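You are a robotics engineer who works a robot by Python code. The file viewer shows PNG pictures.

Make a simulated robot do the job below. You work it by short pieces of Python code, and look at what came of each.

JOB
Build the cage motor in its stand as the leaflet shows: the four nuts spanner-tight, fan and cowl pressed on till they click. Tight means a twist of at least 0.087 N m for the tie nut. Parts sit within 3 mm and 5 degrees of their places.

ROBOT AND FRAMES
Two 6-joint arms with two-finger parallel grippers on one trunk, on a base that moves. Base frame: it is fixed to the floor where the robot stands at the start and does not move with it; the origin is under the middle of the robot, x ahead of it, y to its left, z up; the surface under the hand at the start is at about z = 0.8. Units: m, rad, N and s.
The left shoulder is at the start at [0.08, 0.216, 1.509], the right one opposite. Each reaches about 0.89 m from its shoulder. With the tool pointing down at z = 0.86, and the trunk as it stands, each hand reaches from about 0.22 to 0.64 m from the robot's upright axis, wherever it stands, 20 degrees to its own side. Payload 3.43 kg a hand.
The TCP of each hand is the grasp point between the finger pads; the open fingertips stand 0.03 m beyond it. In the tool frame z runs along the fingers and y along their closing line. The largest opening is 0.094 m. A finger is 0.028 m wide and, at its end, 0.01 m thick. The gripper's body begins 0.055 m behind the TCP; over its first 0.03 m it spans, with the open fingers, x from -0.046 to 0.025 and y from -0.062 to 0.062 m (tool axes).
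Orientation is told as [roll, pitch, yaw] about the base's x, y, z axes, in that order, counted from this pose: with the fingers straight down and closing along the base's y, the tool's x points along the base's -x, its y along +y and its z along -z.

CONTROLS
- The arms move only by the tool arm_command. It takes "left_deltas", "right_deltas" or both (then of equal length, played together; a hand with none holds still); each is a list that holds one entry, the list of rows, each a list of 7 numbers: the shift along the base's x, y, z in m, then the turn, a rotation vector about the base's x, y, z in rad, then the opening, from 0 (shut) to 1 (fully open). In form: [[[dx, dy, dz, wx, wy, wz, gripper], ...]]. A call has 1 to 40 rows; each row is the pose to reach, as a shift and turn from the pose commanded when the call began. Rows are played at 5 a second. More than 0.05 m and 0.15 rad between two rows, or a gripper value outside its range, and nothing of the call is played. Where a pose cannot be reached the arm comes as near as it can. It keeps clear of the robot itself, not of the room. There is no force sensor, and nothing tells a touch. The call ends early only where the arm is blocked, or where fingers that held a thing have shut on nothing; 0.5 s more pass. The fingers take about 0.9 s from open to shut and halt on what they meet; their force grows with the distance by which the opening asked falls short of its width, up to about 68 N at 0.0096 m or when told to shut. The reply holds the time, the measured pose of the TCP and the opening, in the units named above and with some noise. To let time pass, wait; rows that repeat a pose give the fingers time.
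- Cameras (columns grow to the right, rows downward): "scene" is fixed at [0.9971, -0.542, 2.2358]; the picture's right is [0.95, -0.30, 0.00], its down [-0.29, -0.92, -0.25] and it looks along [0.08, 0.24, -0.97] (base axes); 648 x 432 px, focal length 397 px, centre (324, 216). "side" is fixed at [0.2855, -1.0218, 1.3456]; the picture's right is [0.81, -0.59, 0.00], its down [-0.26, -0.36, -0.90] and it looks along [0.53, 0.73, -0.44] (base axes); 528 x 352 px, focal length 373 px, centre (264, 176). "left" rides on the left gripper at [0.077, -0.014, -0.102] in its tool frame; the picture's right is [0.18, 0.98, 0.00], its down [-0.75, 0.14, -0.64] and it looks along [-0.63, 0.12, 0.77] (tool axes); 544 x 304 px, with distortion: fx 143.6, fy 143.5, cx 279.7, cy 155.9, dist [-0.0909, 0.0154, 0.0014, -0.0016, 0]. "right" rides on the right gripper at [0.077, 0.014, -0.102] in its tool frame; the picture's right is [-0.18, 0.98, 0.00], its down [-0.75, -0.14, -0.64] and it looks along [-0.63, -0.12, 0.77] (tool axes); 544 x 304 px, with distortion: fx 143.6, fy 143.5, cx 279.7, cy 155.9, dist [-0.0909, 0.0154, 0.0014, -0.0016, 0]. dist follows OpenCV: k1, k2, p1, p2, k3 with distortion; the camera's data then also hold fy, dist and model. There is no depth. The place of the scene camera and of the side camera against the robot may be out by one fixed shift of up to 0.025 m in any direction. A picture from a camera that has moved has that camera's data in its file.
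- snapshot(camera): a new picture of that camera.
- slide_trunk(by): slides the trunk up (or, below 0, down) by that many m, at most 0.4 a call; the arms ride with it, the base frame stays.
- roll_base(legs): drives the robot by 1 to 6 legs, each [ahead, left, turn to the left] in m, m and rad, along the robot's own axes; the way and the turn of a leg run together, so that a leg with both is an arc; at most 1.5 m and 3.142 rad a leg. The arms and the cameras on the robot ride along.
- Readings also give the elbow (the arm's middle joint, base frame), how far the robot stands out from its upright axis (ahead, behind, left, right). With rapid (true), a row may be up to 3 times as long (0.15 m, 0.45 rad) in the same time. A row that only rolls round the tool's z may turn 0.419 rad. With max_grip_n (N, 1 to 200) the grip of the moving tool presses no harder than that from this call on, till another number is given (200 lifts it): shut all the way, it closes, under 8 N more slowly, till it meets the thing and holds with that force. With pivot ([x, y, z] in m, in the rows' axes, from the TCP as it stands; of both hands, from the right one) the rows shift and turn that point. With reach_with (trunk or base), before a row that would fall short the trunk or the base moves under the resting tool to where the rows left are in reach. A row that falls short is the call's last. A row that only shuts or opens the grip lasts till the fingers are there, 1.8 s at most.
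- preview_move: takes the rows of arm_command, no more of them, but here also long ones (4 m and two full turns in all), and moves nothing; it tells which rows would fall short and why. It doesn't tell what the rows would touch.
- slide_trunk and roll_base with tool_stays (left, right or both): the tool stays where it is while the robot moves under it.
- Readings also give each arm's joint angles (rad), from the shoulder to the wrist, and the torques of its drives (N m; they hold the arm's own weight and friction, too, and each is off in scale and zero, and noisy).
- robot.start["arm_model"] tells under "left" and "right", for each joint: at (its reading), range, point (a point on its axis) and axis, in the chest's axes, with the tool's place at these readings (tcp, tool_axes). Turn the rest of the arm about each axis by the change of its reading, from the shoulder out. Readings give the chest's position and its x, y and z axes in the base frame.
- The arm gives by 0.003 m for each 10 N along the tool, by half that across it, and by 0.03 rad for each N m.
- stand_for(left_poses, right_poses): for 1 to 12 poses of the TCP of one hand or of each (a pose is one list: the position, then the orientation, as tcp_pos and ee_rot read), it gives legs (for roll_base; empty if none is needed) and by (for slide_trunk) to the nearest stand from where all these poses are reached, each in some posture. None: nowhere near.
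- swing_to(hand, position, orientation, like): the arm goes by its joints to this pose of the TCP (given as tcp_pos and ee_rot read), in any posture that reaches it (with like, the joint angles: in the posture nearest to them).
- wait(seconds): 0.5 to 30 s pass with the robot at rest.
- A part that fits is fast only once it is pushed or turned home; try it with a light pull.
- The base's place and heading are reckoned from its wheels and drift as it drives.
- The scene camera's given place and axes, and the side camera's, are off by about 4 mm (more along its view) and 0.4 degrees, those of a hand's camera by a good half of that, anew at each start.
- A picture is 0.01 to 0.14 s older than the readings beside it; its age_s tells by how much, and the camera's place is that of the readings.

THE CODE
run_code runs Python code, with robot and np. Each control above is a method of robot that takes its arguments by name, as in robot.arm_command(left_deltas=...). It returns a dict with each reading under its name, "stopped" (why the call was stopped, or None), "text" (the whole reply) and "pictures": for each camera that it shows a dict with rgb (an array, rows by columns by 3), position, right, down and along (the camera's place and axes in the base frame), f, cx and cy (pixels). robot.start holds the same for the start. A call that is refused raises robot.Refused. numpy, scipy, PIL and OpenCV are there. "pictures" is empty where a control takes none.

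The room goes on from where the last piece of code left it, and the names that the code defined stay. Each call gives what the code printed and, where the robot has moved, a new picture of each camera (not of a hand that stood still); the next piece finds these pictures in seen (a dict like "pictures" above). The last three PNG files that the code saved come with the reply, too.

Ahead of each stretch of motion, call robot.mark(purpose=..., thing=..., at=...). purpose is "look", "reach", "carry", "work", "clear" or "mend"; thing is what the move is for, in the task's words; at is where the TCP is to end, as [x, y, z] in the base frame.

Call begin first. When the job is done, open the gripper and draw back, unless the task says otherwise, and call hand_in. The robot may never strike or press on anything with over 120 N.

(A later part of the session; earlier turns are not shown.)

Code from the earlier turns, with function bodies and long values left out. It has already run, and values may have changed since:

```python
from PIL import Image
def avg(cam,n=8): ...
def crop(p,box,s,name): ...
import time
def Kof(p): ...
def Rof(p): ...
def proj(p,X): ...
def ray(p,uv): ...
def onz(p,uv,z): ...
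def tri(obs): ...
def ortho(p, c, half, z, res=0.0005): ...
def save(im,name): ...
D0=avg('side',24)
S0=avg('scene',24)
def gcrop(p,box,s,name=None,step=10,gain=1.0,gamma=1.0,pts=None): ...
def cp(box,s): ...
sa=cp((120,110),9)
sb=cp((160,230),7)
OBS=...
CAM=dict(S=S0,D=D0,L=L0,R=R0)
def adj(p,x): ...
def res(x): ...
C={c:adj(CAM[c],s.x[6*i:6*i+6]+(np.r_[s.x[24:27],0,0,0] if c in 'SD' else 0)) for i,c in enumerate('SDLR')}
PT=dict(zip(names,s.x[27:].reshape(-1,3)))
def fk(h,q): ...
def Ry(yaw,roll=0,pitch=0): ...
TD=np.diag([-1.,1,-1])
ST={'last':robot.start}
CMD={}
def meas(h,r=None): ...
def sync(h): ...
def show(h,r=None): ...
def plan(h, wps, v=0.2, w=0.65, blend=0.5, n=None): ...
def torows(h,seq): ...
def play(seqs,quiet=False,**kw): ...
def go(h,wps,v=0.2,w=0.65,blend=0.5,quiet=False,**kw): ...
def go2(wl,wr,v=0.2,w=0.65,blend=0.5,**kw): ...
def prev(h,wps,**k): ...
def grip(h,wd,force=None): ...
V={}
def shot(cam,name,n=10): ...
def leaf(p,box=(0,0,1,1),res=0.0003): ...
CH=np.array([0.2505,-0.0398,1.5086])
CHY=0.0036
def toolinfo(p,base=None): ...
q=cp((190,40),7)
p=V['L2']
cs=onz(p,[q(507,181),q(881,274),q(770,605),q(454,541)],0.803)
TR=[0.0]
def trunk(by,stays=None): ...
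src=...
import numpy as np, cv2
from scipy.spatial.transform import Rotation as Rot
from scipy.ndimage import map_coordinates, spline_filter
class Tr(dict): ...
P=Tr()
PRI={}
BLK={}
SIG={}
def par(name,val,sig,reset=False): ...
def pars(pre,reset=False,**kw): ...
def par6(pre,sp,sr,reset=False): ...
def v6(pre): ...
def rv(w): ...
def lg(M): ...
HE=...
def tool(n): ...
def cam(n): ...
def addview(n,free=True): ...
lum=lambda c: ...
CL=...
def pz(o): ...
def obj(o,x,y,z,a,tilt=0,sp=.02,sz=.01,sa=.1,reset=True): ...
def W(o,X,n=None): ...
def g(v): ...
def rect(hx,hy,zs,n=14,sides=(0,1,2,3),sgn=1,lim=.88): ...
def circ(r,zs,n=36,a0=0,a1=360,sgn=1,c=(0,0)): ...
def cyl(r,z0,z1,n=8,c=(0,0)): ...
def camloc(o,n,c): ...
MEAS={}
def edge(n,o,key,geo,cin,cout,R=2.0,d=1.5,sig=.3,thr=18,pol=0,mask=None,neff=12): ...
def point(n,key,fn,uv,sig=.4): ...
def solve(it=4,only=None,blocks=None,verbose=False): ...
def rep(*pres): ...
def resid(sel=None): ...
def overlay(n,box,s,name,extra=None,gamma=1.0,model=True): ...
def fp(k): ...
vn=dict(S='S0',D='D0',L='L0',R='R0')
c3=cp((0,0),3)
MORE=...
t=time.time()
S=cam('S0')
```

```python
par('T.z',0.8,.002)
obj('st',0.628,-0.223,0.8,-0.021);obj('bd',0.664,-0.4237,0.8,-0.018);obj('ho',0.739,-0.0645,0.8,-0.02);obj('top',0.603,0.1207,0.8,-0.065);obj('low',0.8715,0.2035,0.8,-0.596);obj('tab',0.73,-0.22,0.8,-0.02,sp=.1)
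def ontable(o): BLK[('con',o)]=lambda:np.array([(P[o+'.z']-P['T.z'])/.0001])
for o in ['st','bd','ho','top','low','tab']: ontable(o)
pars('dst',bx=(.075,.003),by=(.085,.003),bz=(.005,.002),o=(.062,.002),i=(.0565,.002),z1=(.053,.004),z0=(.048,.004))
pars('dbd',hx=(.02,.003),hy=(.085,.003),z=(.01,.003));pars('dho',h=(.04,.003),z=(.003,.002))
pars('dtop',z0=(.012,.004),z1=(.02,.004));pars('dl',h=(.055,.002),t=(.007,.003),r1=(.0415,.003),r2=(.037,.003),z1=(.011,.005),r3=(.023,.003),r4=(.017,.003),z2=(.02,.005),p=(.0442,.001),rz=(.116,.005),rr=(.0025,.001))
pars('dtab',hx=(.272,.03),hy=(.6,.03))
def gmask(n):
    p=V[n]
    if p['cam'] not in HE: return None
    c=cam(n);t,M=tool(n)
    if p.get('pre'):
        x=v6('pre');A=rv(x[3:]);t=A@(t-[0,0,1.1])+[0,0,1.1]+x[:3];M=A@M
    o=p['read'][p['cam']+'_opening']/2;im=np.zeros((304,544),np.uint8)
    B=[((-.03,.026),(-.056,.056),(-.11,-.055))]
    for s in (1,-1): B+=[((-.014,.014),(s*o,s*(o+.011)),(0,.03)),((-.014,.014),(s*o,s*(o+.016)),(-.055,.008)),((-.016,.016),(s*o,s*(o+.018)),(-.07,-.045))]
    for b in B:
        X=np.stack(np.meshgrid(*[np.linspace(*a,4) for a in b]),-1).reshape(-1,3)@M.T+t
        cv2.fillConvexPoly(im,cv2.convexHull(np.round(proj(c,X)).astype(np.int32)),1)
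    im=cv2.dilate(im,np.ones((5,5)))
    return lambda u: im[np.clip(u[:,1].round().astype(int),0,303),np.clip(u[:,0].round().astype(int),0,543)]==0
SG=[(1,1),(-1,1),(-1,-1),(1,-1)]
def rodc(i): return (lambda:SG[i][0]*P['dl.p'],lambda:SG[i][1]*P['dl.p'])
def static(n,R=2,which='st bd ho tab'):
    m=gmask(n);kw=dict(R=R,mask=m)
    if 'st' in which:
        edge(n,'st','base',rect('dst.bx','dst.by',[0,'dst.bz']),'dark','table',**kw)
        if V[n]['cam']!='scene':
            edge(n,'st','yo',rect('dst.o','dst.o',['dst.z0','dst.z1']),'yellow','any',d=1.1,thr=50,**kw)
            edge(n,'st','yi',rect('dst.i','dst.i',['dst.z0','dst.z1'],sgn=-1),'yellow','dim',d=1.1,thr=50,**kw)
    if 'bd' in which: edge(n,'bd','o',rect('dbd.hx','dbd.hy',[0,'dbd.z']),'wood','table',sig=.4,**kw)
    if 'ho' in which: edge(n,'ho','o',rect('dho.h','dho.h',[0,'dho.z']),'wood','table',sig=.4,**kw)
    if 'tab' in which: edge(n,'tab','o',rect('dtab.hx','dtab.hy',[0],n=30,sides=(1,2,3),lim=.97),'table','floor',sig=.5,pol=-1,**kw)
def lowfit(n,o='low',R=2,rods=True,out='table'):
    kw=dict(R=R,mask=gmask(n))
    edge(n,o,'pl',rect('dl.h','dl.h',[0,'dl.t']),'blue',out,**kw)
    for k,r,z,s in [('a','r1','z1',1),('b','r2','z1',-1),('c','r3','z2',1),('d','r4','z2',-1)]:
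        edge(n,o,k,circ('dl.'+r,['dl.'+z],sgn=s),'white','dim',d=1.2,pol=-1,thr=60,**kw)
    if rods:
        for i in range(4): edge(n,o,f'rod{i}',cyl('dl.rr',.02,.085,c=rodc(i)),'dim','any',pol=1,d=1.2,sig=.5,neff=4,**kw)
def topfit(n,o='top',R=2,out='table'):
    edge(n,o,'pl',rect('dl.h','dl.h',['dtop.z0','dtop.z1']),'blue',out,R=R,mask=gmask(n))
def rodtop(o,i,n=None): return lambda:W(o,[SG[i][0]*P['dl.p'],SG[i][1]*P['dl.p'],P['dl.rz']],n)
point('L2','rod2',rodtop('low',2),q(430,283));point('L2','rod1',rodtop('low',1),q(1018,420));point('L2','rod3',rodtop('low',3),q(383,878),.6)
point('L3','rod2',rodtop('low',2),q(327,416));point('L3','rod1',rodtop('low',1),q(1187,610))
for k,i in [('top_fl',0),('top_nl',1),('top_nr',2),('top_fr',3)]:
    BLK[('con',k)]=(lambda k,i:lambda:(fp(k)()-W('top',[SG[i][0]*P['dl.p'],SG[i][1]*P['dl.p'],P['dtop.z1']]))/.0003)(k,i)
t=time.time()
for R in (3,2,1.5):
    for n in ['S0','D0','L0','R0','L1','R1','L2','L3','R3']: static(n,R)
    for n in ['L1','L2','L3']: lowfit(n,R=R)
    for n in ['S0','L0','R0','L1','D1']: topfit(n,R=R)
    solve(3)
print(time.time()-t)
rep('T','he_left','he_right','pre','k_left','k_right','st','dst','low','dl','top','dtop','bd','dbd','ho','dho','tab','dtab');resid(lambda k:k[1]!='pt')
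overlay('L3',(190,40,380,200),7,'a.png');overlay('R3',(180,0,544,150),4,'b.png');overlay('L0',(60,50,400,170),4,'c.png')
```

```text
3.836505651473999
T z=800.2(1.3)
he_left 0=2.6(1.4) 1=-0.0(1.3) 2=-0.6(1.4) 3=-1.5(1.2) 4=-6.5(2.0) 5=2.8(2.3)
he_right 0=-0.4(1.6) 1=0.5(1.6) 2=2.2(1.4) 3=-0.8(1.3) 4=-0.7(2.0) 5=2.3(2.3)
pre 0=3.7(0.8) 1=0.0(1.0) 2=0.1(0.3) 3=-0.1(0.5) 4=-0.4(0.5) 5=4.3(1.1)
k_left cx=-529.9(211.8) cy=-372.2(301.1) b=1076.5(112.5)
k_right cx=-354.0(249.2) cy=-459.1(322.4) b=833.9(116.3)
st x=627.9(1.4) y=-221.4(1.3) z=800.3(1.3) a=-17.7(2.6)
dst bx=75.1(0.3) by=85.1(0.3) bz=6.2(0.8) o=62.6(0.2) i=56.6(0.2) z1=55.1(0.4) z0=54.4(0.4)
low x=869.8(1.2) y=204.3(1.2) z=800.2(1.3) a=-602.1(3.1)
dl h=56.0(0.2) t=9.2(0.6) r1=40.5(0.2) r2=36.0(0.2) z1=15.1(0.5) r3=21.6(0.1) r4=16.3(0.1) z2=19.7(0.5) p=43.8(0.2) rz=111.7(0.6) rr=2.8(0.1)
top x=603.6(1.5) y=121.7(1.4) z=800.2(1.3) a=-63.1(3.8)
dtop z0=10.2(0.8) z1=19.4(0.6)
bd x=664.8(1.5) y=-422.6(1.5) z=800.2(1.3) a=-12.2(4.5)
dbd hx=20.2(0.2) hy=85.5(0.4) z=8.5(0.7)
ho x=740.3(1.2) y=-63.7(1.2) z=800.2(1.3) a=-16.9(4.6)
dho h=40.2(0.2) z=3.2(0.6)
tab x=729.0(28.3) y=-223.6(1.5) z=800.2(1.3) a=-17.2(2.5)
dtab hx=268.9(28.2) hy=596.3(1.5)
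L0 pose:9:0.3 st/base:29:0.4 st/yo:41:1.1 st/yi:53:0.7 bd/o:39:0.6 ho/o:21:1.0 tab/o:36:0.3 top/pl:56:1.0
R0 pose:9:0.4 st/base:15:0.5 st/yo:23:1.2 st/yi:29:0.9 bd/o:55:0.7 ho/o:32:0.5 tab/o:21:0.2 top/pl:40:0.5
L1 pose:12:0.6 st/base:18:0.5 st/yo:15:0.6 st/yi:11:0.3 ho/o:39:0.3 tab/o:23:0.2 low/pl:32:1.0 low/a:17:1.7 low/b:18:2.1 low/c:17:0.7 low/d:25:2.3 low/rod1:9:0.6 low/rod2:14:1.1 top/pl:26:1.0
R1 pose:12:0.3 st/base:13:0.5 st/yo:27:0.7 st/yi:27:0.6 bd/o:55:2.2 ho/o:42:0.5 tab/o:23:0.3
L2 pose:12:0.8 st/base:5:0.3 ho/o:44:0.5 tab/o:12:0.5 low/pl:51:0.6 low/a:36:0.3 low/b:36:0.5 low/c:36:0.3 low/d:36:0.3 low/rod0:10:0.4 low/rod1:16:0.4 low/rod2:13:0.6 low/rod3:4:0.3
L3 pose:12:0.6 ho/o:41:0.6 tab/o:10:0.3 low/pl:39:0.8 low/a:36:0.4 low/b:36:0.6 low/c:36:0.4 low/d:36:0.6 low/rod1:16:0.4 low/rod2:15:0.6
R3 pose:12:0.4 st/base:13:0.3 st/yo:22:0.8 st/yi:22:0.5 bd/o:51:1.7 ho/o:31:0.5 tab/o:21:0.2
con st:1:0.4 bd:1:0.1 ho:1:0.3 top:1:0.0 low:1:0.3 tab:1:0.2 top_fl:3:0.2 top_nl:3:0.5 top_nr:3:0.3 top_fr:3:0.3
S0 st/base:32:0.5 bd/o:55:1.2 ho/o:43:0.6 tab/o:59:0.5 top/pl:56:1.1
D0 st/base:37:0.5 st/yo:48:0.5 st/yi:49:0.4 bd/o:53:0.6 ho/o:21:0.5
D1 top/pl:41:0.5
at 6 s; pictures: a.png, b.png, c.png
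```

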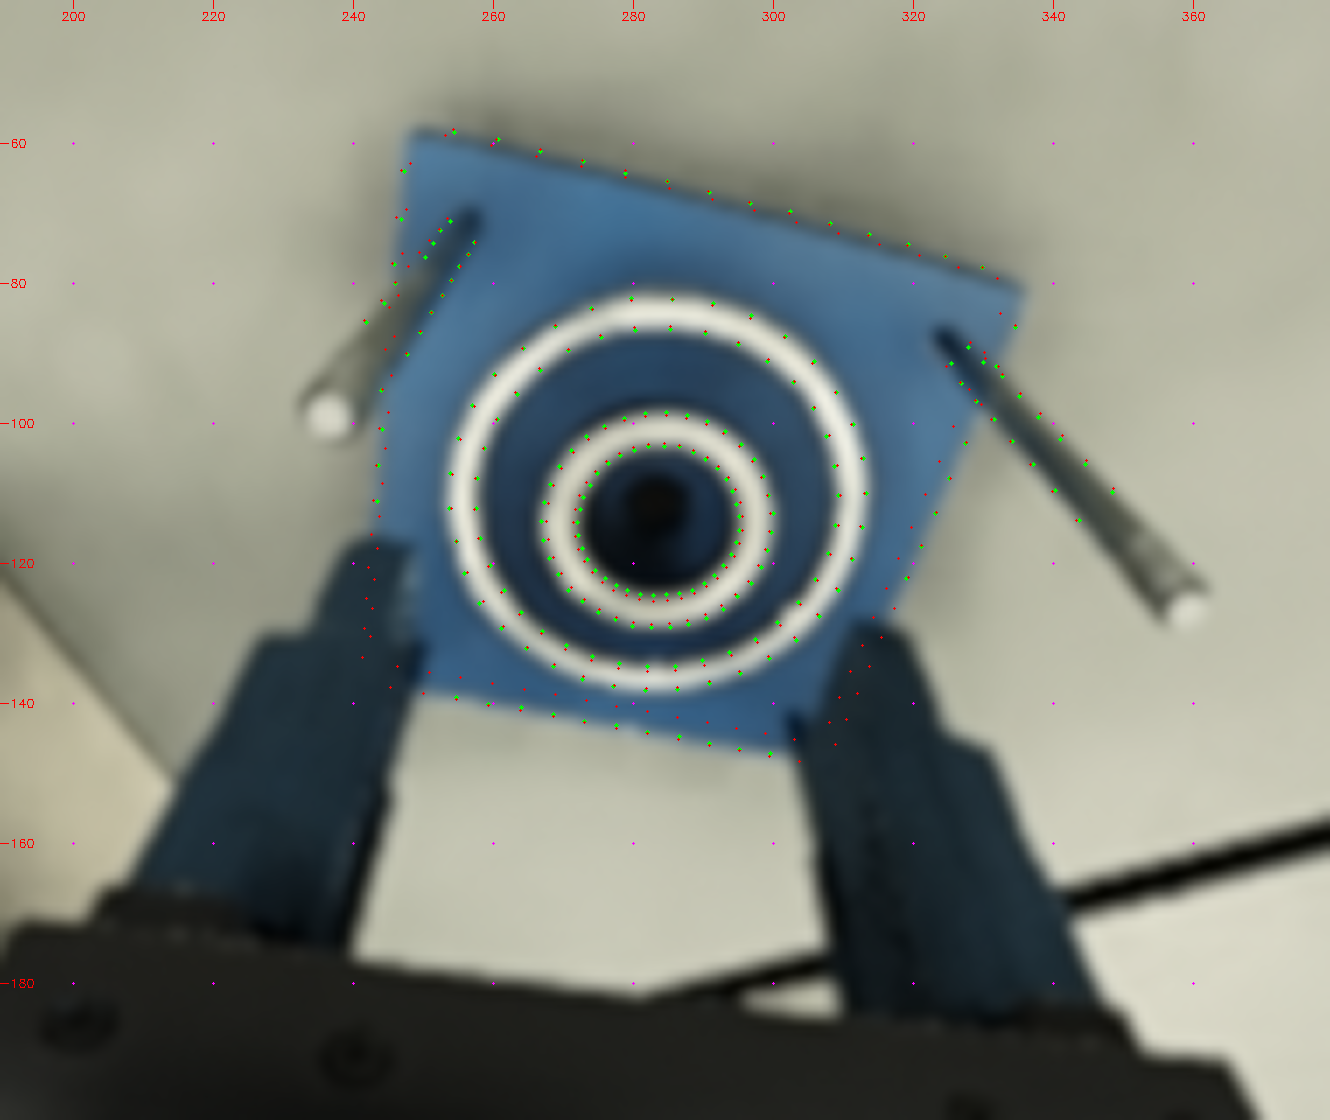

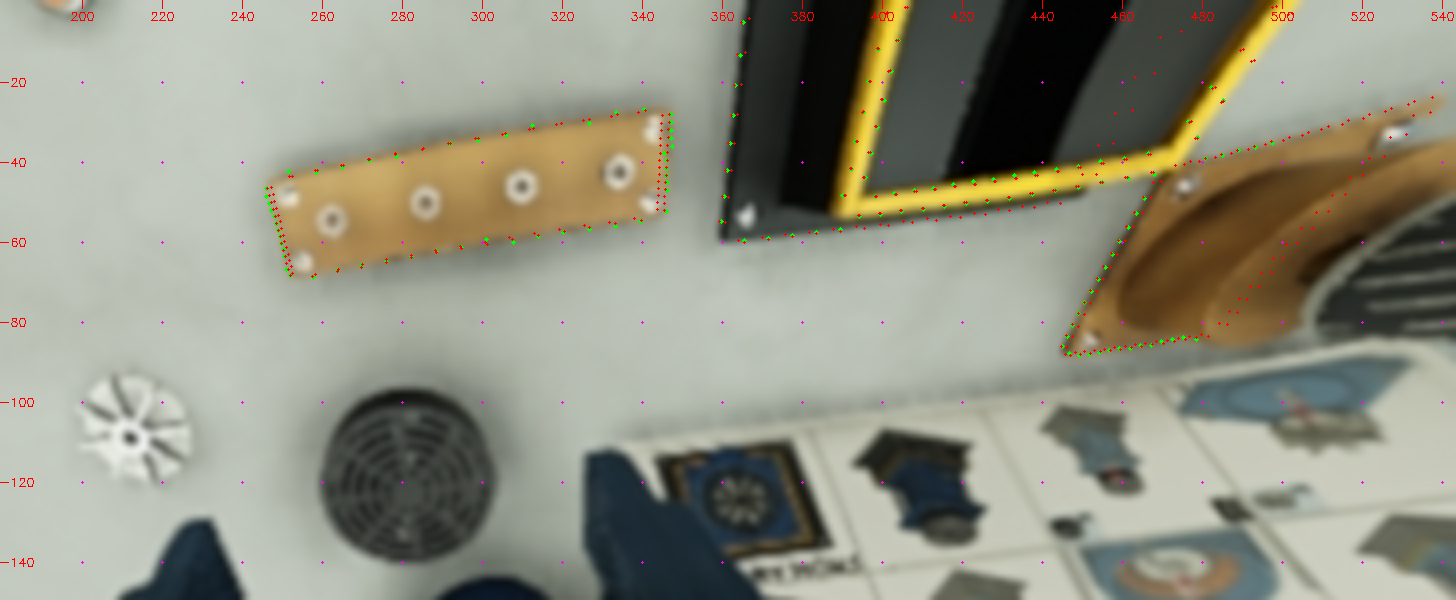

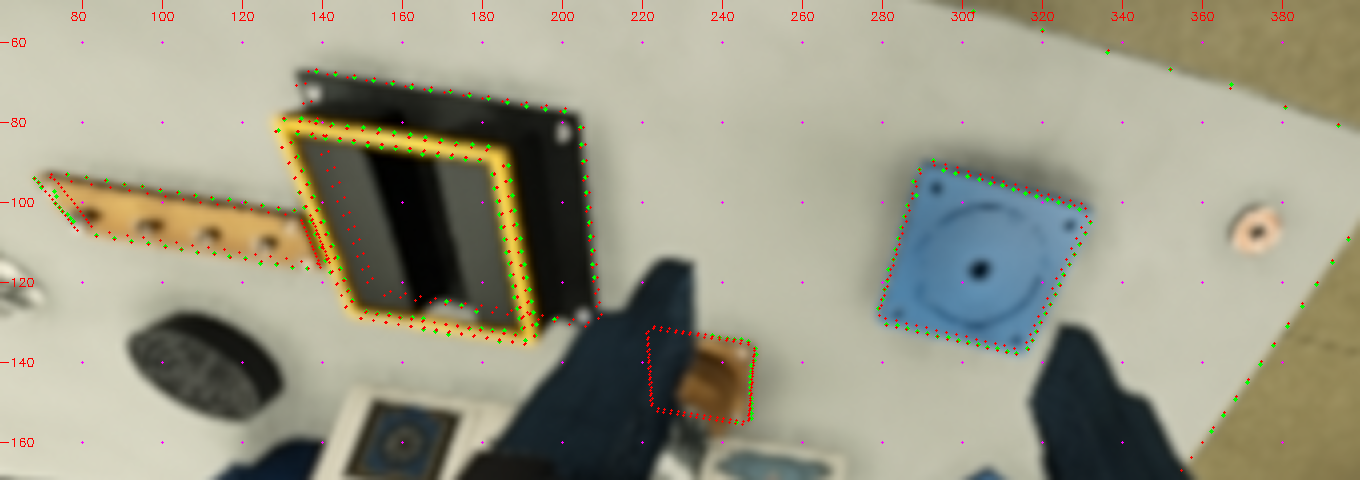

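```python
x,y,a=P['low.x'],P['low.y'],P['low.a']
robot.mark(purpose='reach',thing='end shield with tie rods',at=[x,y,0.8403])
go('left',[([x-.001,y+.0005,0.868],a,0.094),([x-.001,y+.0005,0.8405],a,0.094)],v=0.06)
shot('left','L4');shot('side','D4');addview('L4')
for R in (3,1.5):
    static('L4',R);lowfit('L4',R=R);solve(3)
rep('T','he_left','low','dl');resid(lambda k:k[0]=='L4')
overlay('L4',(170,40,440,220),5,'a.png')
```

```text
t=8.4 left pos [0.8696 0.2041 0.8409] rot [ 0.001  0.004 -0.604] open 0.0928 err mm [ 0.8 -0.7  0.4] erot [ 0.0031  0.0027 -0.002 ] stopped None
   q [0.049, 0.674, 0.0, 0.55, -0.002, -1.227, -0.656] tau [0.57, 18.65, 0.73, 5.11, -0.19, -0.05, 0.18] chest [0.2523, -0.0395, 1.447]
T z=800.2(1.3)
he_left 0=2.6(1.3) 1=0.1(1.2) 2=-0.7(1.3) 3=-1.5(1.1) 4=-5.4(1.9) 5=2.5(2.3)
low x=869.7(1.2) y=204.4(1.1) z=800.2(1.3) a=-601.5(2.8)
dl h=56.0(0.2) t=9.2(0.5) r1=40.6(0.1) r2=36.2(0.1) z1=14.6(0.4) r3=21.6(0.1) r4=16.5(0.1) z2=19.5(0.4) p=43.8(0.1) rz=111.7(0.6) rr=2.8(0.1)
L4 pose:12:0.6 ho/o:25:0.4 tab/o:9:0.5 low/pl:36:0.5 low/a:33:0.7 low/b:34:1.0 low/c:36:0.3 low/d:36:0.5 low/rod1:16:0.2 low/rod2:15:0.3 low/rod3:3:0.4
at 8 s; pictures: scene, left, side, a.png
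```

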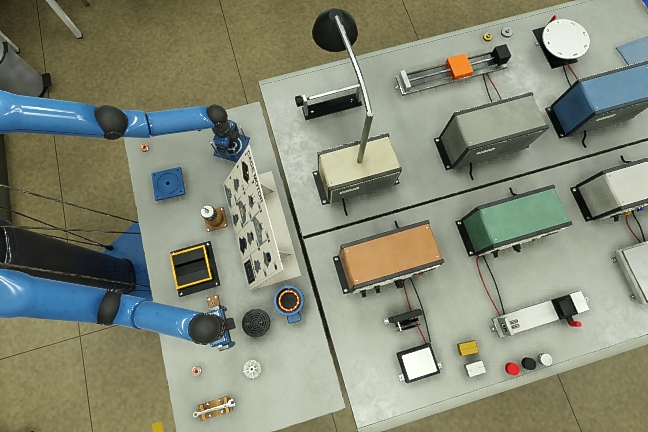

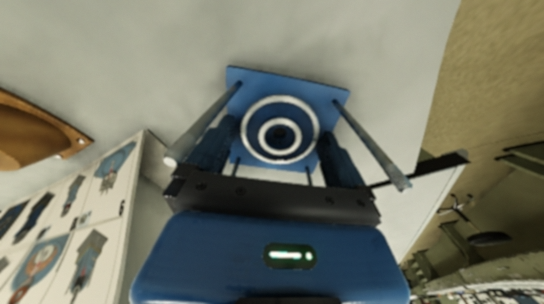

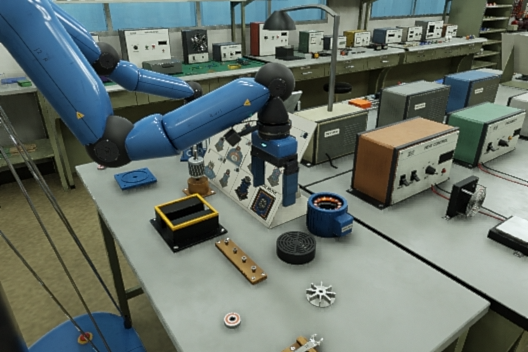

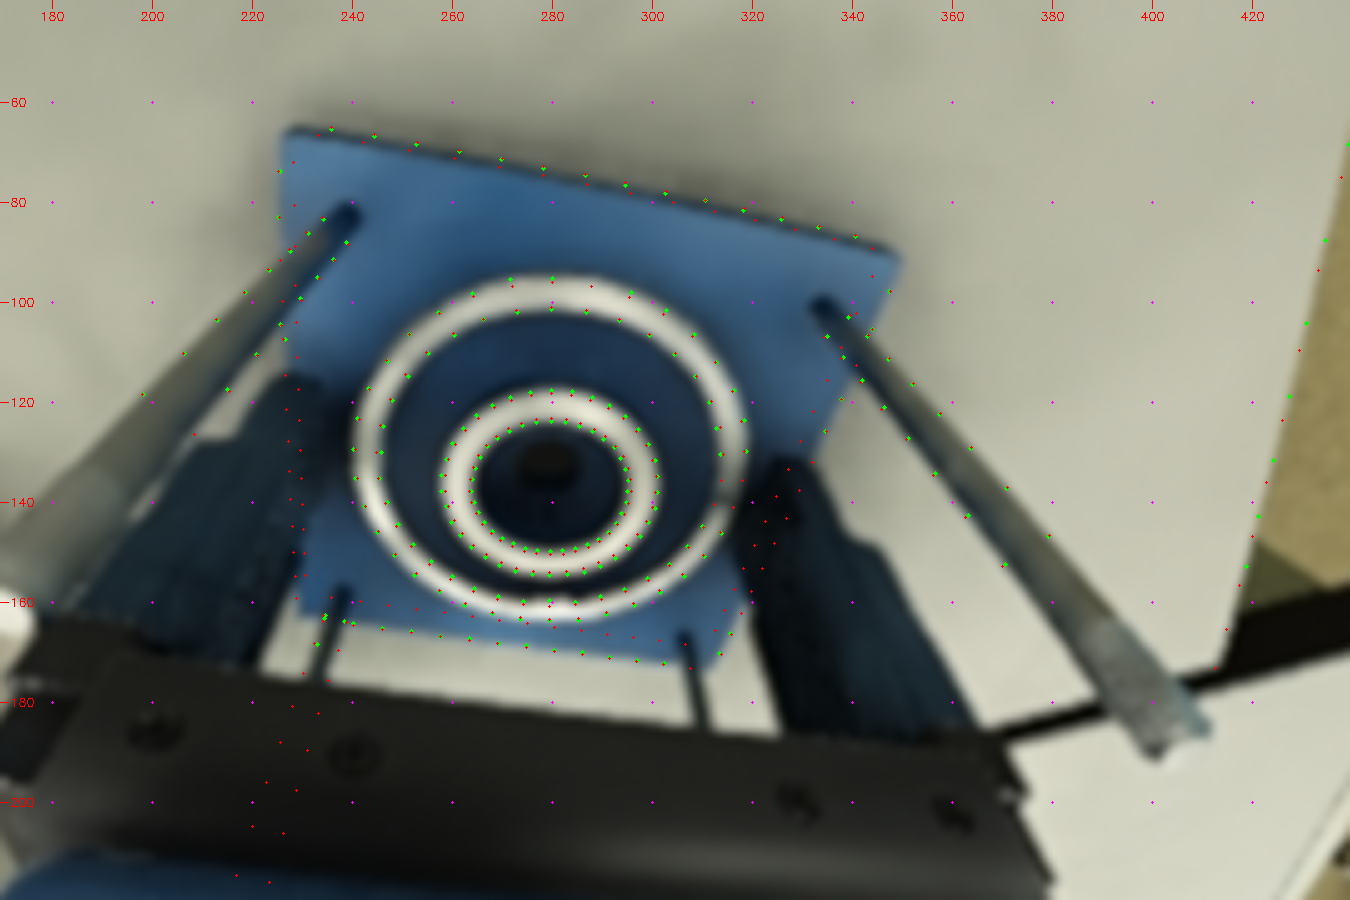

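```python
grip('left',0.0,55)
shot('left','L5');addview('L5')
robot.mark(purpose='carry',thing='end shield with tie rods',at=[0.628,-0.2214,0.886])
go('left',[(CMD['left'][0]+[-0.005,0,0.035],None,None)],v=0.08)
shot('left','L6');addview('L6')
for n,o in [('L5','@low5'),('L6','@low')]:
    obj(o,0,0,-0.0405,0,tilt=.03)
for R in (3,1.5):
    for n,o in [('L5','@low5'),('L6','@low')]: static(n,R);lowfit(n,o,R=R)
    solve(3)
rep('@low5','@low');resid(lambda k:k[0]=='L6')
overlay('L6',(170,40,440,220),5,'a.png')
```

```text
t=9.5 left pos [0.8692 0.2044 0.841 ] rot [ 0.001  0.004 -0.604] open 0.0827 err mm [ 0.4 -0.4  0.5] erot [ 0.0031  0.0027 -0.002 ] stopped None
   q [0.049, 0.668, 0.0, 0.56, -0.003, -1.23, -0.654] tau [-0.21, 19.3, 0.75, 5.07, 0.11, 0.22, 0.19] chest [0.2522, -0.0391, 1.447]
t=11.4 left pos [0.8633 0.2048 0.8739] rot [ 0.001  0.005 -0.604] open 0.0826 err mm [-0.5  0.  -1.6] erot [ 0.0037  0.0036 -0.002 ] stopped None
   q [0.049, 0.565, 0.0, 0.862, -0.003, -1.429, -0.654] tau [-0.4, 20.61, 0.25, 7.5, -0.11, 0.06, 0.27] chest [0.252, -0.04, 1.4479]
@low5 x=0.6(1.1) y=-0.9(1.1) z=-40.5(1.3) a=2.8(3.9) rx=0.3(3.1) ry=-7.1(3.0)
@low x=0.9(1.1) y=-0.9(1.1) z=-40.8(1.3) a=3.8(4.0) rx=0.2(3.1) ry=-9.1(3.1)
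L6 pose:12:0.8 ho/o:35:0.5 tab/o:10:0.3 @low/pl:34:0.8 @low/a:27:1.2 @low/b:31:0.6 @low/c:36:0.3 @low/d:36:0.4 @low/rod1:16:0.2 @low/rod2:16:0.4
at 11 s; pictures: scene, left, side, a.png
```

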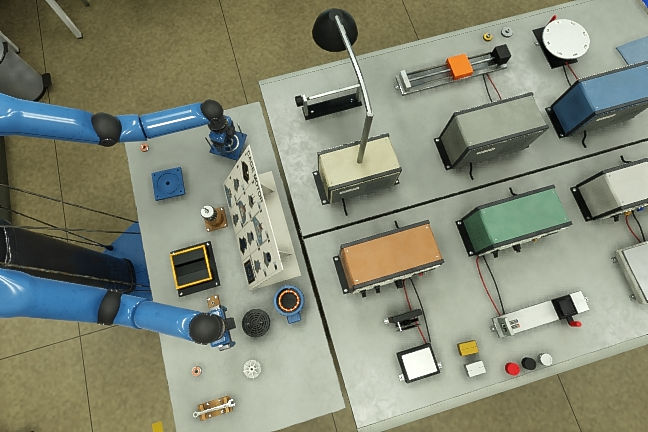

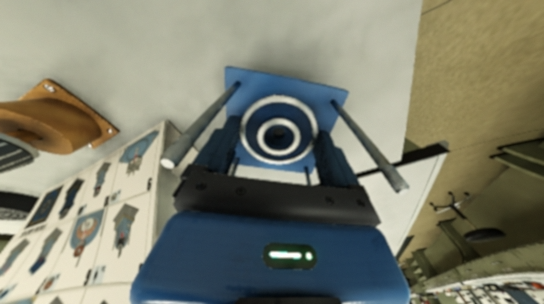

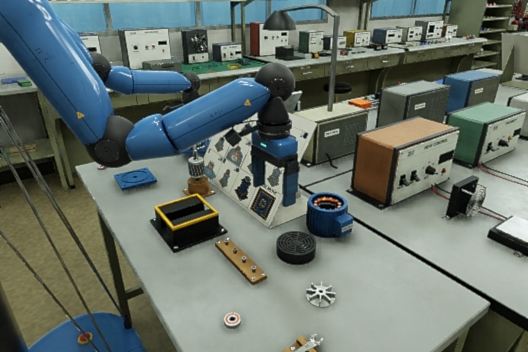

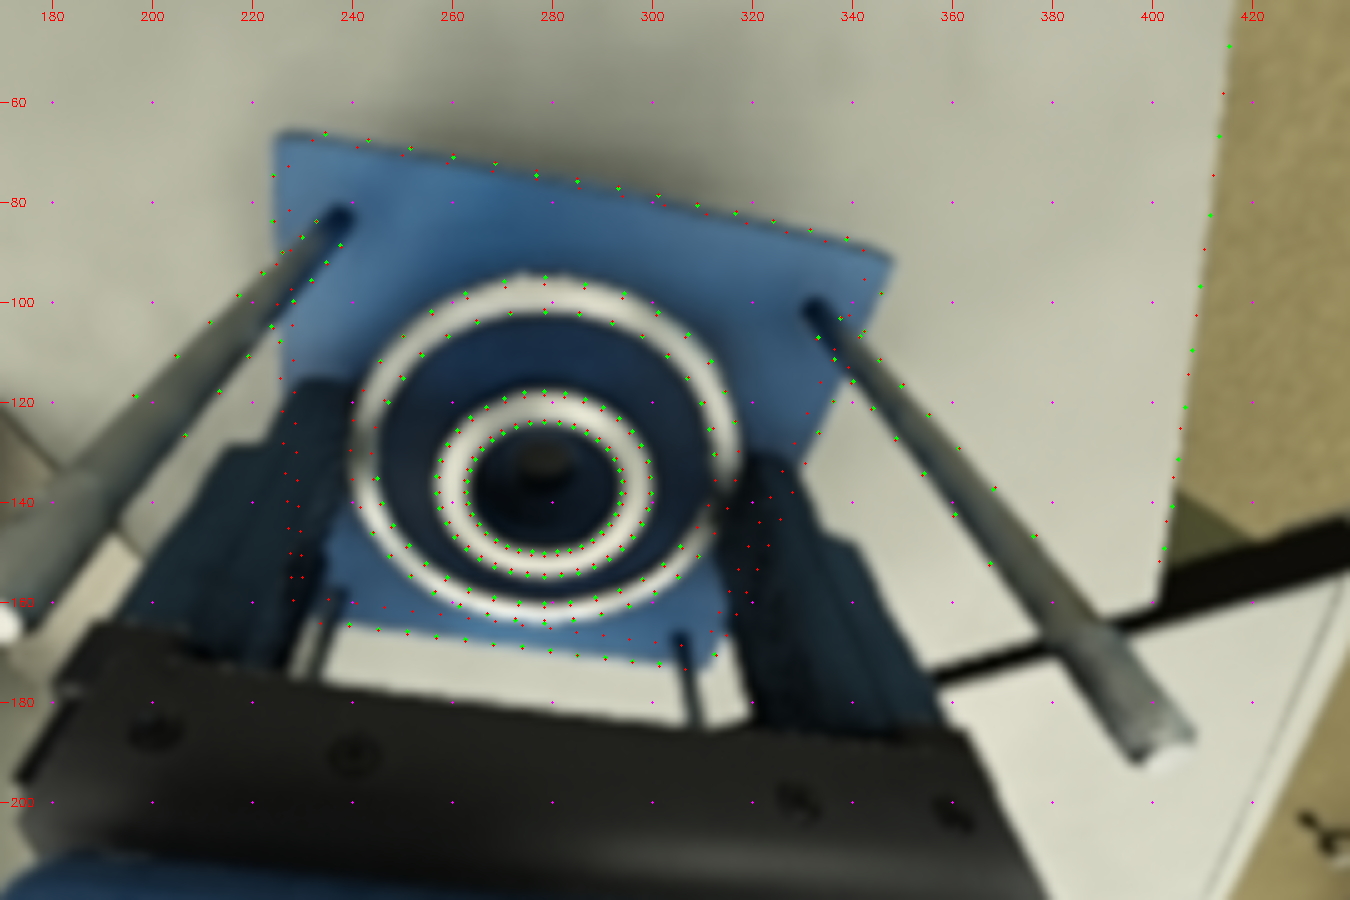

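```python
PRI['@low.y']=(0,.0002);PRI['@low5.y']=(0,.0002)
solve(2);rep('st','he_left')
go('left',[([0.72,0.16,0.925],-0.45,None),([0.615,0.03,0.93],-0.2,None),([0.612,-0.10,0.93],-0.05,None),([P['st.x'],P['st.y'],0.917],P['st.a']-0.003,None)],v=0.17,blend=0.7)
shot('left','L7');addview('L7');shot('side','D7')
obj('@low7',0,0,-0.0405,0,tilt=.03);PRI['@low7.y']=(0,.0002)
for R in (3,1.5,1.5):
    static('L7',R);lowfit('L7','@low7',R=R,out='any');solve(3)
rep('@low','@low7','st','dst','he_left','v_L7');resid(lambda k:k[0]=='L7')
def where(o,n):
    A=W(o,np.r_[np.zeros((1,3)),np.eye(3)],n);return A[0],Rot.from_matrix((A[1:]-A[0]).T).as_euler('xyz')
print(where('@low7','L7'))
overlay('L7',(150,20,440,200),5,'a.png');gcrop(V['D7'],(120,110,260,260),7,'b.png')
```

```text
st x=627.7(1.2) y=-220.3(0.8) z=800.3(1.3) a=-18.4(2.3)
he_left 0=2.6(1.2) 1=1.3(0.3) 2=-0.7(1.3) 3=-1.2(1.1) 4=-5.6(1.6) 5=3.5(1.9)
t=16.0 left pos [ 0.6287 -0.2217  0.9161] rot [ 0.001  0.003 -0.024] open 0.0826 err mm [ 1.  -1.4 -0.9] erot [ 0.0011  0.003  -0.0026] stopped None
   q [-0.932, 0.405, 0.0, 1.257, 0.002, -1.663, 0.904] tau [-0.33, 17.92, 0.28, 7.25, -0.02, 0.05, 0.21] chest [0.2524, -0.0402, 1.448]
@low x=0.7(1.1) y=0.0(0.1) z=-40.8(1.3) a=4.4(3.5) rx=0.2(3.0) ry=-9.2(3.0)
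@low7 x=0.4(1.1) y=-0.1(0.1) z=-40.5(1.3) a=0.6(4.6) rx=-0.4(3.1) ry=-3.6(3.0)
st x=628.0(1.1) y=-220.9(0.5) z=800.2(1.2) a=-17.6(1.5)
dst bx=75.1(0.2) by=85.0(0.2) bz=6.4(0.6) o=62.6(0.1) i=56.7(0.1) z1=55.1(0.3) z0=54.5(0.4)
he_left 0=2.8(1.2) 1=1.2(0.2) 2=-0.8(1.3) 3=-1.4(0.8) 4=-6.0(1.5) 5=1.8(1.2)
v_L7 0=-0.8(0.4) 1=0.8(0.4) 2=0.4(0.4) 3=0.4(0.6) 4=-0.0(0.7) 5=0.1(0.7)
L7 pose:12:0.8 st/base:20:0.5 st/yo:8:0.5 st/yi:6:0.6 bd/o:39:0.4 ho/o:14:0.8 tab/o:22:0.2 @low7/pl:19:0.7 @low7/a:23:0.5 @low7/b:27:0.6 @low7/c:33:0.5 @low7/d:30:0.7 @low7/rod1:16:0.2 @low7/rod2:14:1.3
(array([ 0.6283, -0.2209,  0.876 ]), array([ 0.001 , -0.0006, -0.0234]))
at 16 s; pictures: scene, left, side, a.png, b.png
```

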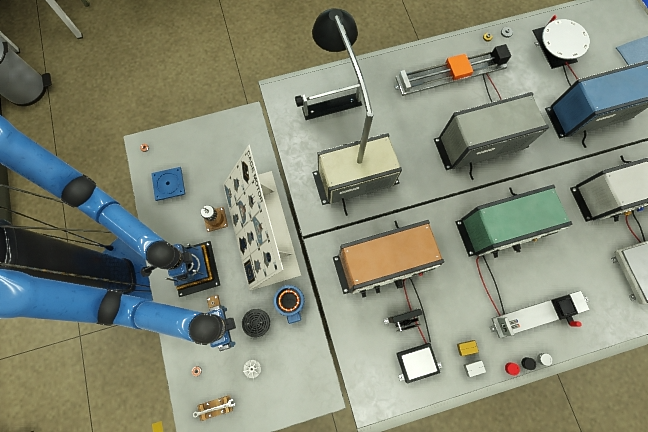

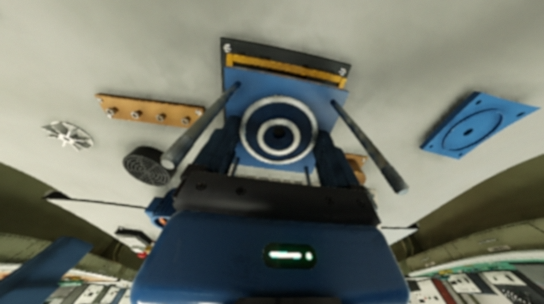

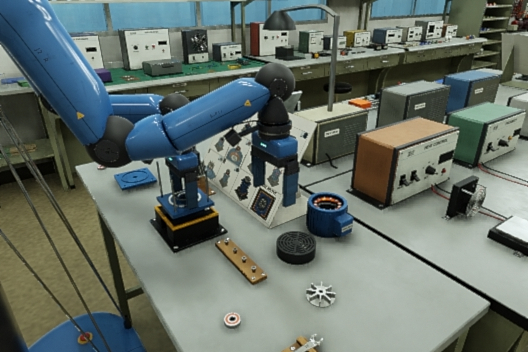

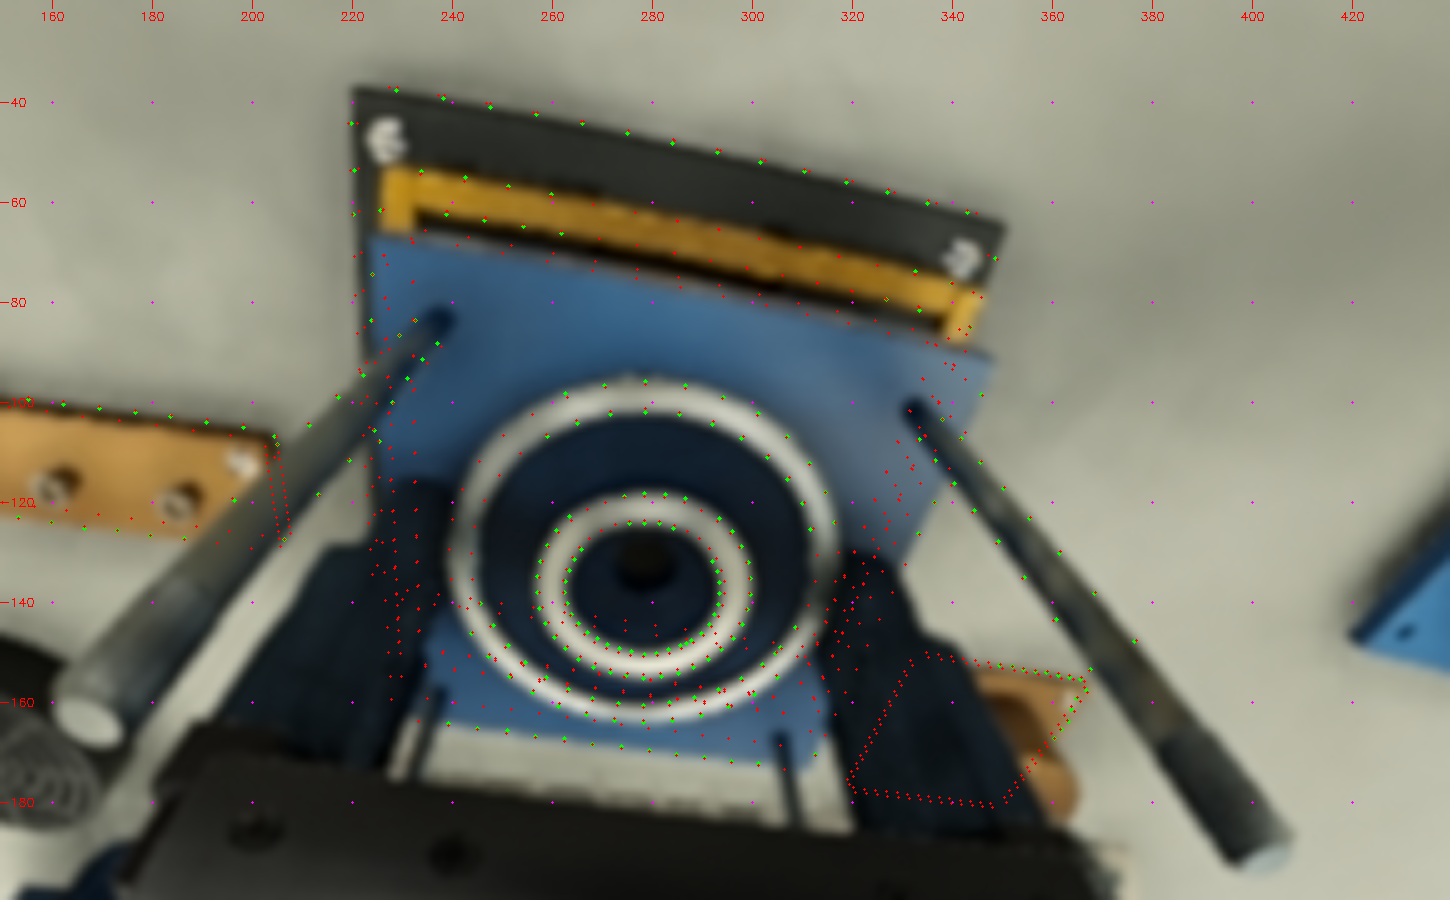

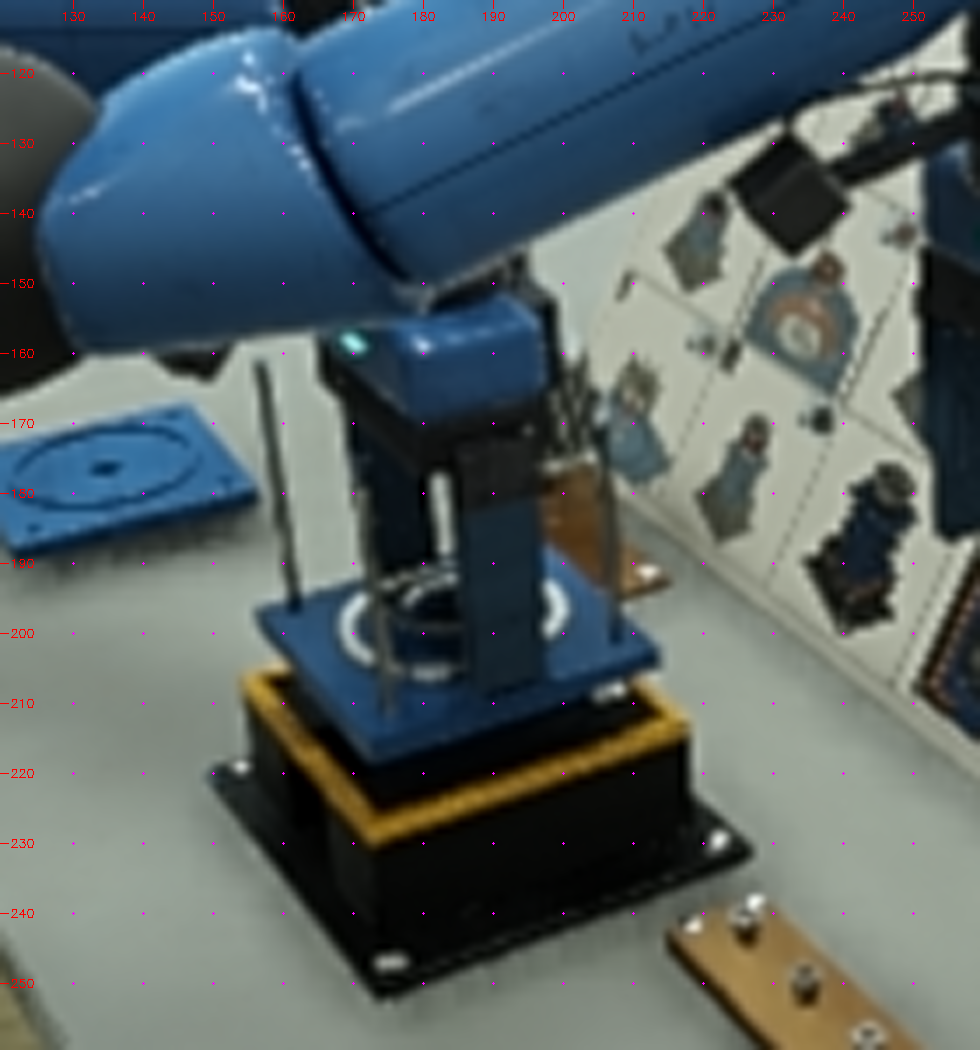

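```python
CL['yellow']=lambda c:c[0]-c[2]>55 and c[0]>100 and c[2]<0.55*c[0]
def rel(h,d=(0,0,0),dyaw=0,g=None,drot=None):
    R=Rot.from_rotvec([0,0,dyaw] if drot is None else drot)*CMD[h][1]
    return (CMD[h][0]+np.array(d,float),R,g)
go('left',[rel('left',(-.0003,0,-.015),.004),rel('left',(-.0003,0,-.029),.004)],v=0.025)
shot('left','L8');addview('L8',False);shot('side','D8')
obj('@low8',0,0,-0.0405,0,tilt=.03);PRI['@low8.y']=(0,.0003)
for R in (3,1.5):
    static('L8',R);lowfit('L8','@low8',R=R,out='table');solve(3)
rep('@low8','st');print(where('@low8','L8'))
overlay('L8',(150,20,440,200),5,'a.png',model=False);gcrop(V['D8'],(120,110,260,260),7,'b.png')
```

```text
t=18.0 left pos [ 0.6277 -0.2211  0.8905] rot [ 0.002  0.004 -0.016] open 0.0826 err mm [ 0.3 -0.8  2.5] erot [0.0021 0.004  0.0014] stopped None
   q [-0.932, 0.414, 0.0, 1.161, 0.002, -1.576, 0.913] tau [-0.19, 15.56, 0.71, 5.31, -0.13, 0.11, 0.2] chest [0.252, -0.0399, 1.4498]
@low8 x=0.6(1.1) y=-0.1(0.1) z=-40.5(1.3) a=-0.8(7.0) rx=-1.8(3.4) ry=-6.3(3.9)
st x=627.9(1.1) y=-220.9(0.4) z=800.1(1.2) a=-17.2(1.3)
(array([ 0.6283, -0.2212,  0.8499]), array([-0.0014, -0.0035, -0.0163]))
at 18 s; pictures: scene, left, side, a.png, b.png
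```

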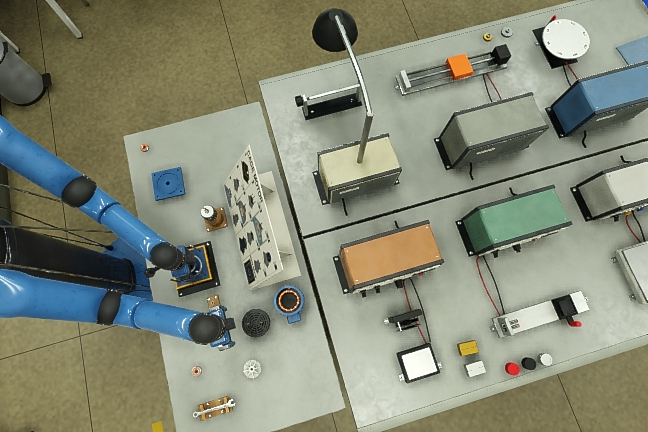

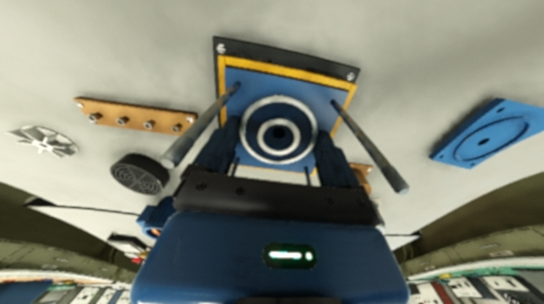

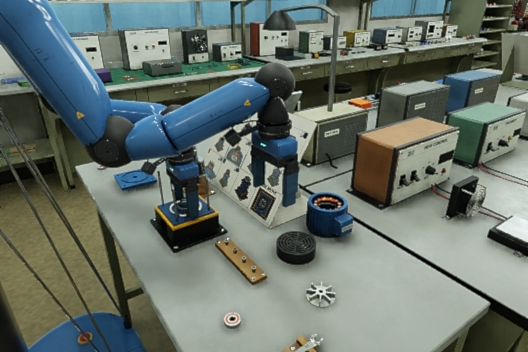

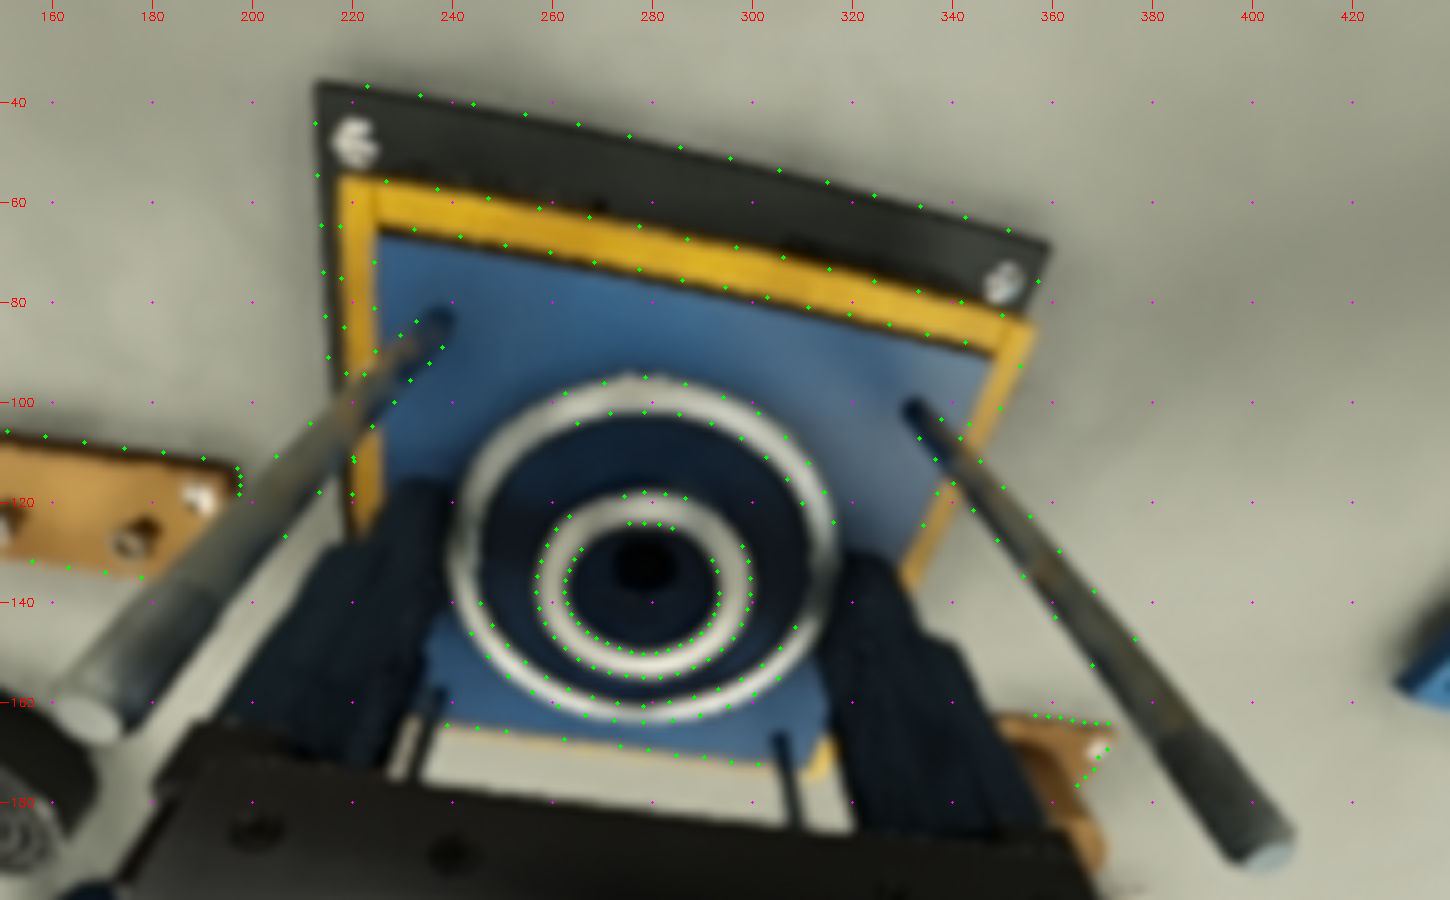

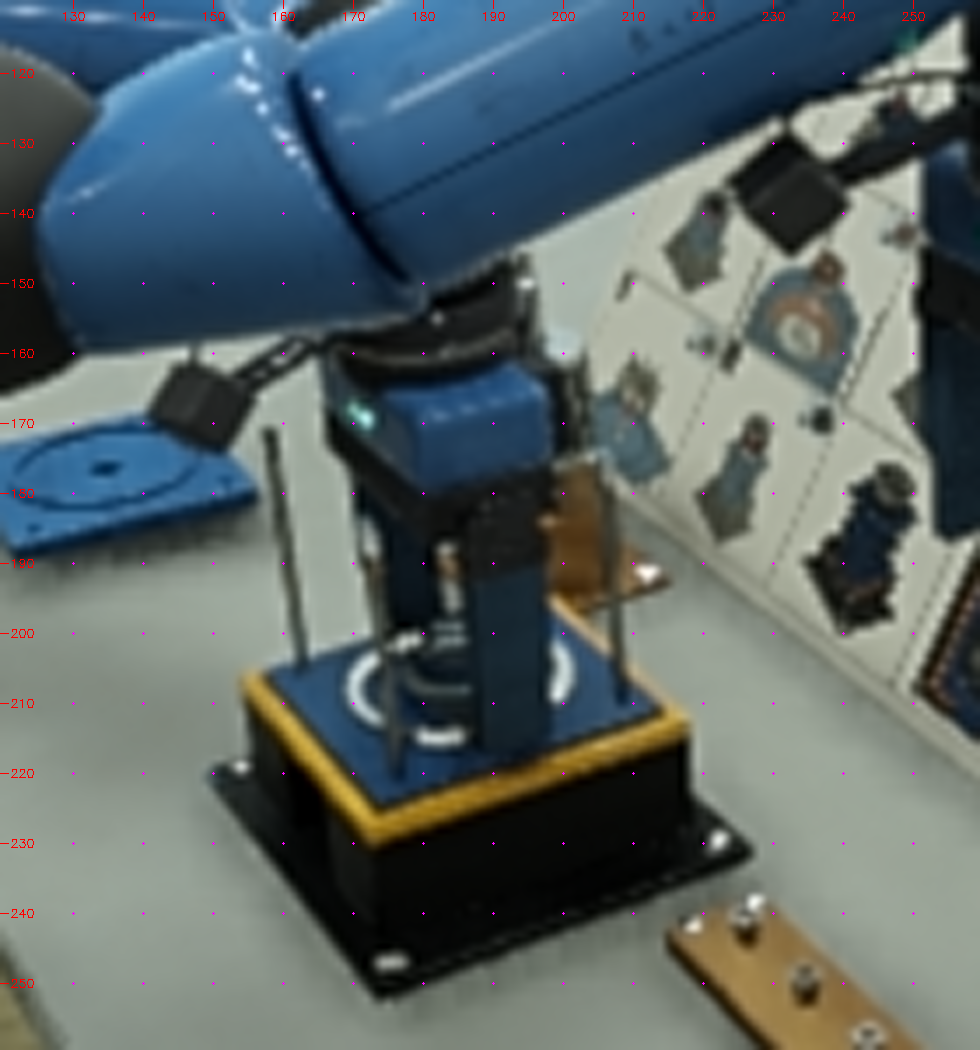

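```python
rep('p_bearR','p_bearL')
robot.mark(purpose='clear',thing='end shield with tie rods',at=[0.628,-0.22,0.96])
go('left',[rel('left',(0,0,.003),g=0.094)],v=0.01,blend=0.3,quiet=True)
go('left',[([0.628,-0.221,0.965],None,None)],v=0.12)
shot('left','L9');addview('L9')
b=fp('bearR')()
robot.mark(purpose='reach',thing='bearing',at=[b[0],b[1],0.834])
go2([([0.63,-0.12,0.978],None,None),([0.66,0.02,0.975],-0.1,None)],[([b[0]+.02,b[1]+.01,0.92],-0.55,None),([b[0],b[1],0.872],-0.65,0.052)])
shot('left','L10');addview('L10');shot('right','R10');addview('R10');shot('scene','S10')
obj('m',0.6283,-0.2212,0.85,-0.017,tilt=.01)
for R in (3,1.5):
    for n in ['L9','L10','R10']: static(n,R)
    for n in ['L9','L10']: lowfit(n,'m',R=R,out='yellow')
    topfit('L10',R=R)
    solve(3)
rep('m','st','top','dtop','dl','he_left','he_right');resid(lambda k:k[0] in('L9','L10','R10'))
overlay('L9',(170,20,400,180),6,'a.png',model=False);overlay('L10',(290,20,470,160),8,'b.png',model=False);overlay('R10',(200,60,360,190),8,'c.png',extra=[b])
```

```text
p_bearR x=557.9(1.3) y=-564.8(0.9) z=807.8(1.5)
p_bearL x=542.3(1.5) y=300.4(1.4) z=809.2(1.9)
t=21.0 left pos [ 0.6281 -0.2216  0.9646] rot [ 0.001  0.004 -0.016] open 0.0942 err mm [ 0.1 -0.6 -0.4] erot [0.0011 0.004  0.0014] stopped None
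   q [-0.93, 0.414, 0.0, 1.395, 0.002, -1.81, 0.911] tau [-0.12, 16.2, 0.54, 5.79, -0.01, -0.04, 0.19] chest [0.2516, -0.041, 1.4479]
t=23.8 left pos [0.6609 0.0195 0.974 ] rot [ 0.003 -0.003 -0.097] open 0.0942 err mm [ 0.9 -0.5 -1. ] erot [ 0.0027 -0.0033  0.003 ] stopped None
   q [-0.449, 0.058, 0.0, 1.916, -0.003, -1.97, 0.346] tau [0.42, 10.31, 0.28, 5.71, -0.05, 0.04, 0.16] chest [0.2514, -0.0409, 1.4479]
t=23.8 right pos [ 0.5599 -0.5648  0.8722] rot [ 0.004 -0.004 -0.649] open 0.0523 err mm [ 2.  -0.   0.2] erot [ 0.0008 -0.0056  0.001 ] stopped None
   q [0.941, 0.075, 0.0, 1.569, 0.002, -1.644, -0.288] tau [0.48, 12.86, 1.92, 4.96, 0.14, -0.04, -0.08] chest [0.2514, -0.0409, 1.4479]
m x=628.4(0.8) y=-221.1(0.3) z=849.6(1.2) a=-13.8(2.7) rx=0.6(2.8) ry=-3.1(2.8)
st x=628.0(0.8) y=-221.1(0.3) z=800.3(1.2) a=-16.7(1.1)
top x=603.7(0.9) y=122.4(0.4) z=800.3(1.2) a=-63.5(2.6)
dtop z0=10.2(0.7) z1=19.6(0.5)
dl h=56.0(0.1) t=9.1(0.3) r1=40.8(0.1) r2=36.4(0.1) z1=14.3(0.3) r3=21.6(0.1) r4=16.6(0.1) z2=19.5(0.3) p=43.8(0.1) rz=111.8(0.5) rr=2.8(0.0)
he_left 0=2.7(0.8) 1=1.2(0.2) 2=-1.1(1.2) 3=-1.3(0.6) 4=-5.9(1.2) 5=1.6(0.9)
he_right 0=-0.4(0.9) 1=0.9(0.8) 2=2.8(1.3) 3=-1.5(1.1) 4=-1.1(1.9) 5=1.4(1.2)
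L9 pose:12:0.4 st/base:25:0.5 st/yo:39:1.0 st/yi:39:0.6 bd/o:52:0.7 ho/o:13:0.7 tab/o:20:0.2 m/pl:24:0.5 m/a:36:0.4 m/b:36:0.5 m/c:36:0.4 m/d:36:0.4 m/rod0:16:0.4 m/rod1:15:0.5 m/rod2:14:0.4 m/rod3:16:0.3
L10 pose:12:0.6 st/base:25:0.3 st/yo:20:1.0 st/yi:23:0.5 bd/o:14:0.4 ho/o:33:0.6 tab/o:20:0.2 m/pl:3:6.1 m/a:19:1.7 m/b:33:0.8 m/c:36:0.7 m/d:36:0.9 m/rod0:16:0.3 m/rod1:12:0.7 m/rod3:14:0.5 top/pl:54:0.9
R10 pose:12:0.6 bd/o:26:0.6 tab/o:10:0.2
at 24 s; pictures: scene, right, left, side, a.png, b.png, c.png
```

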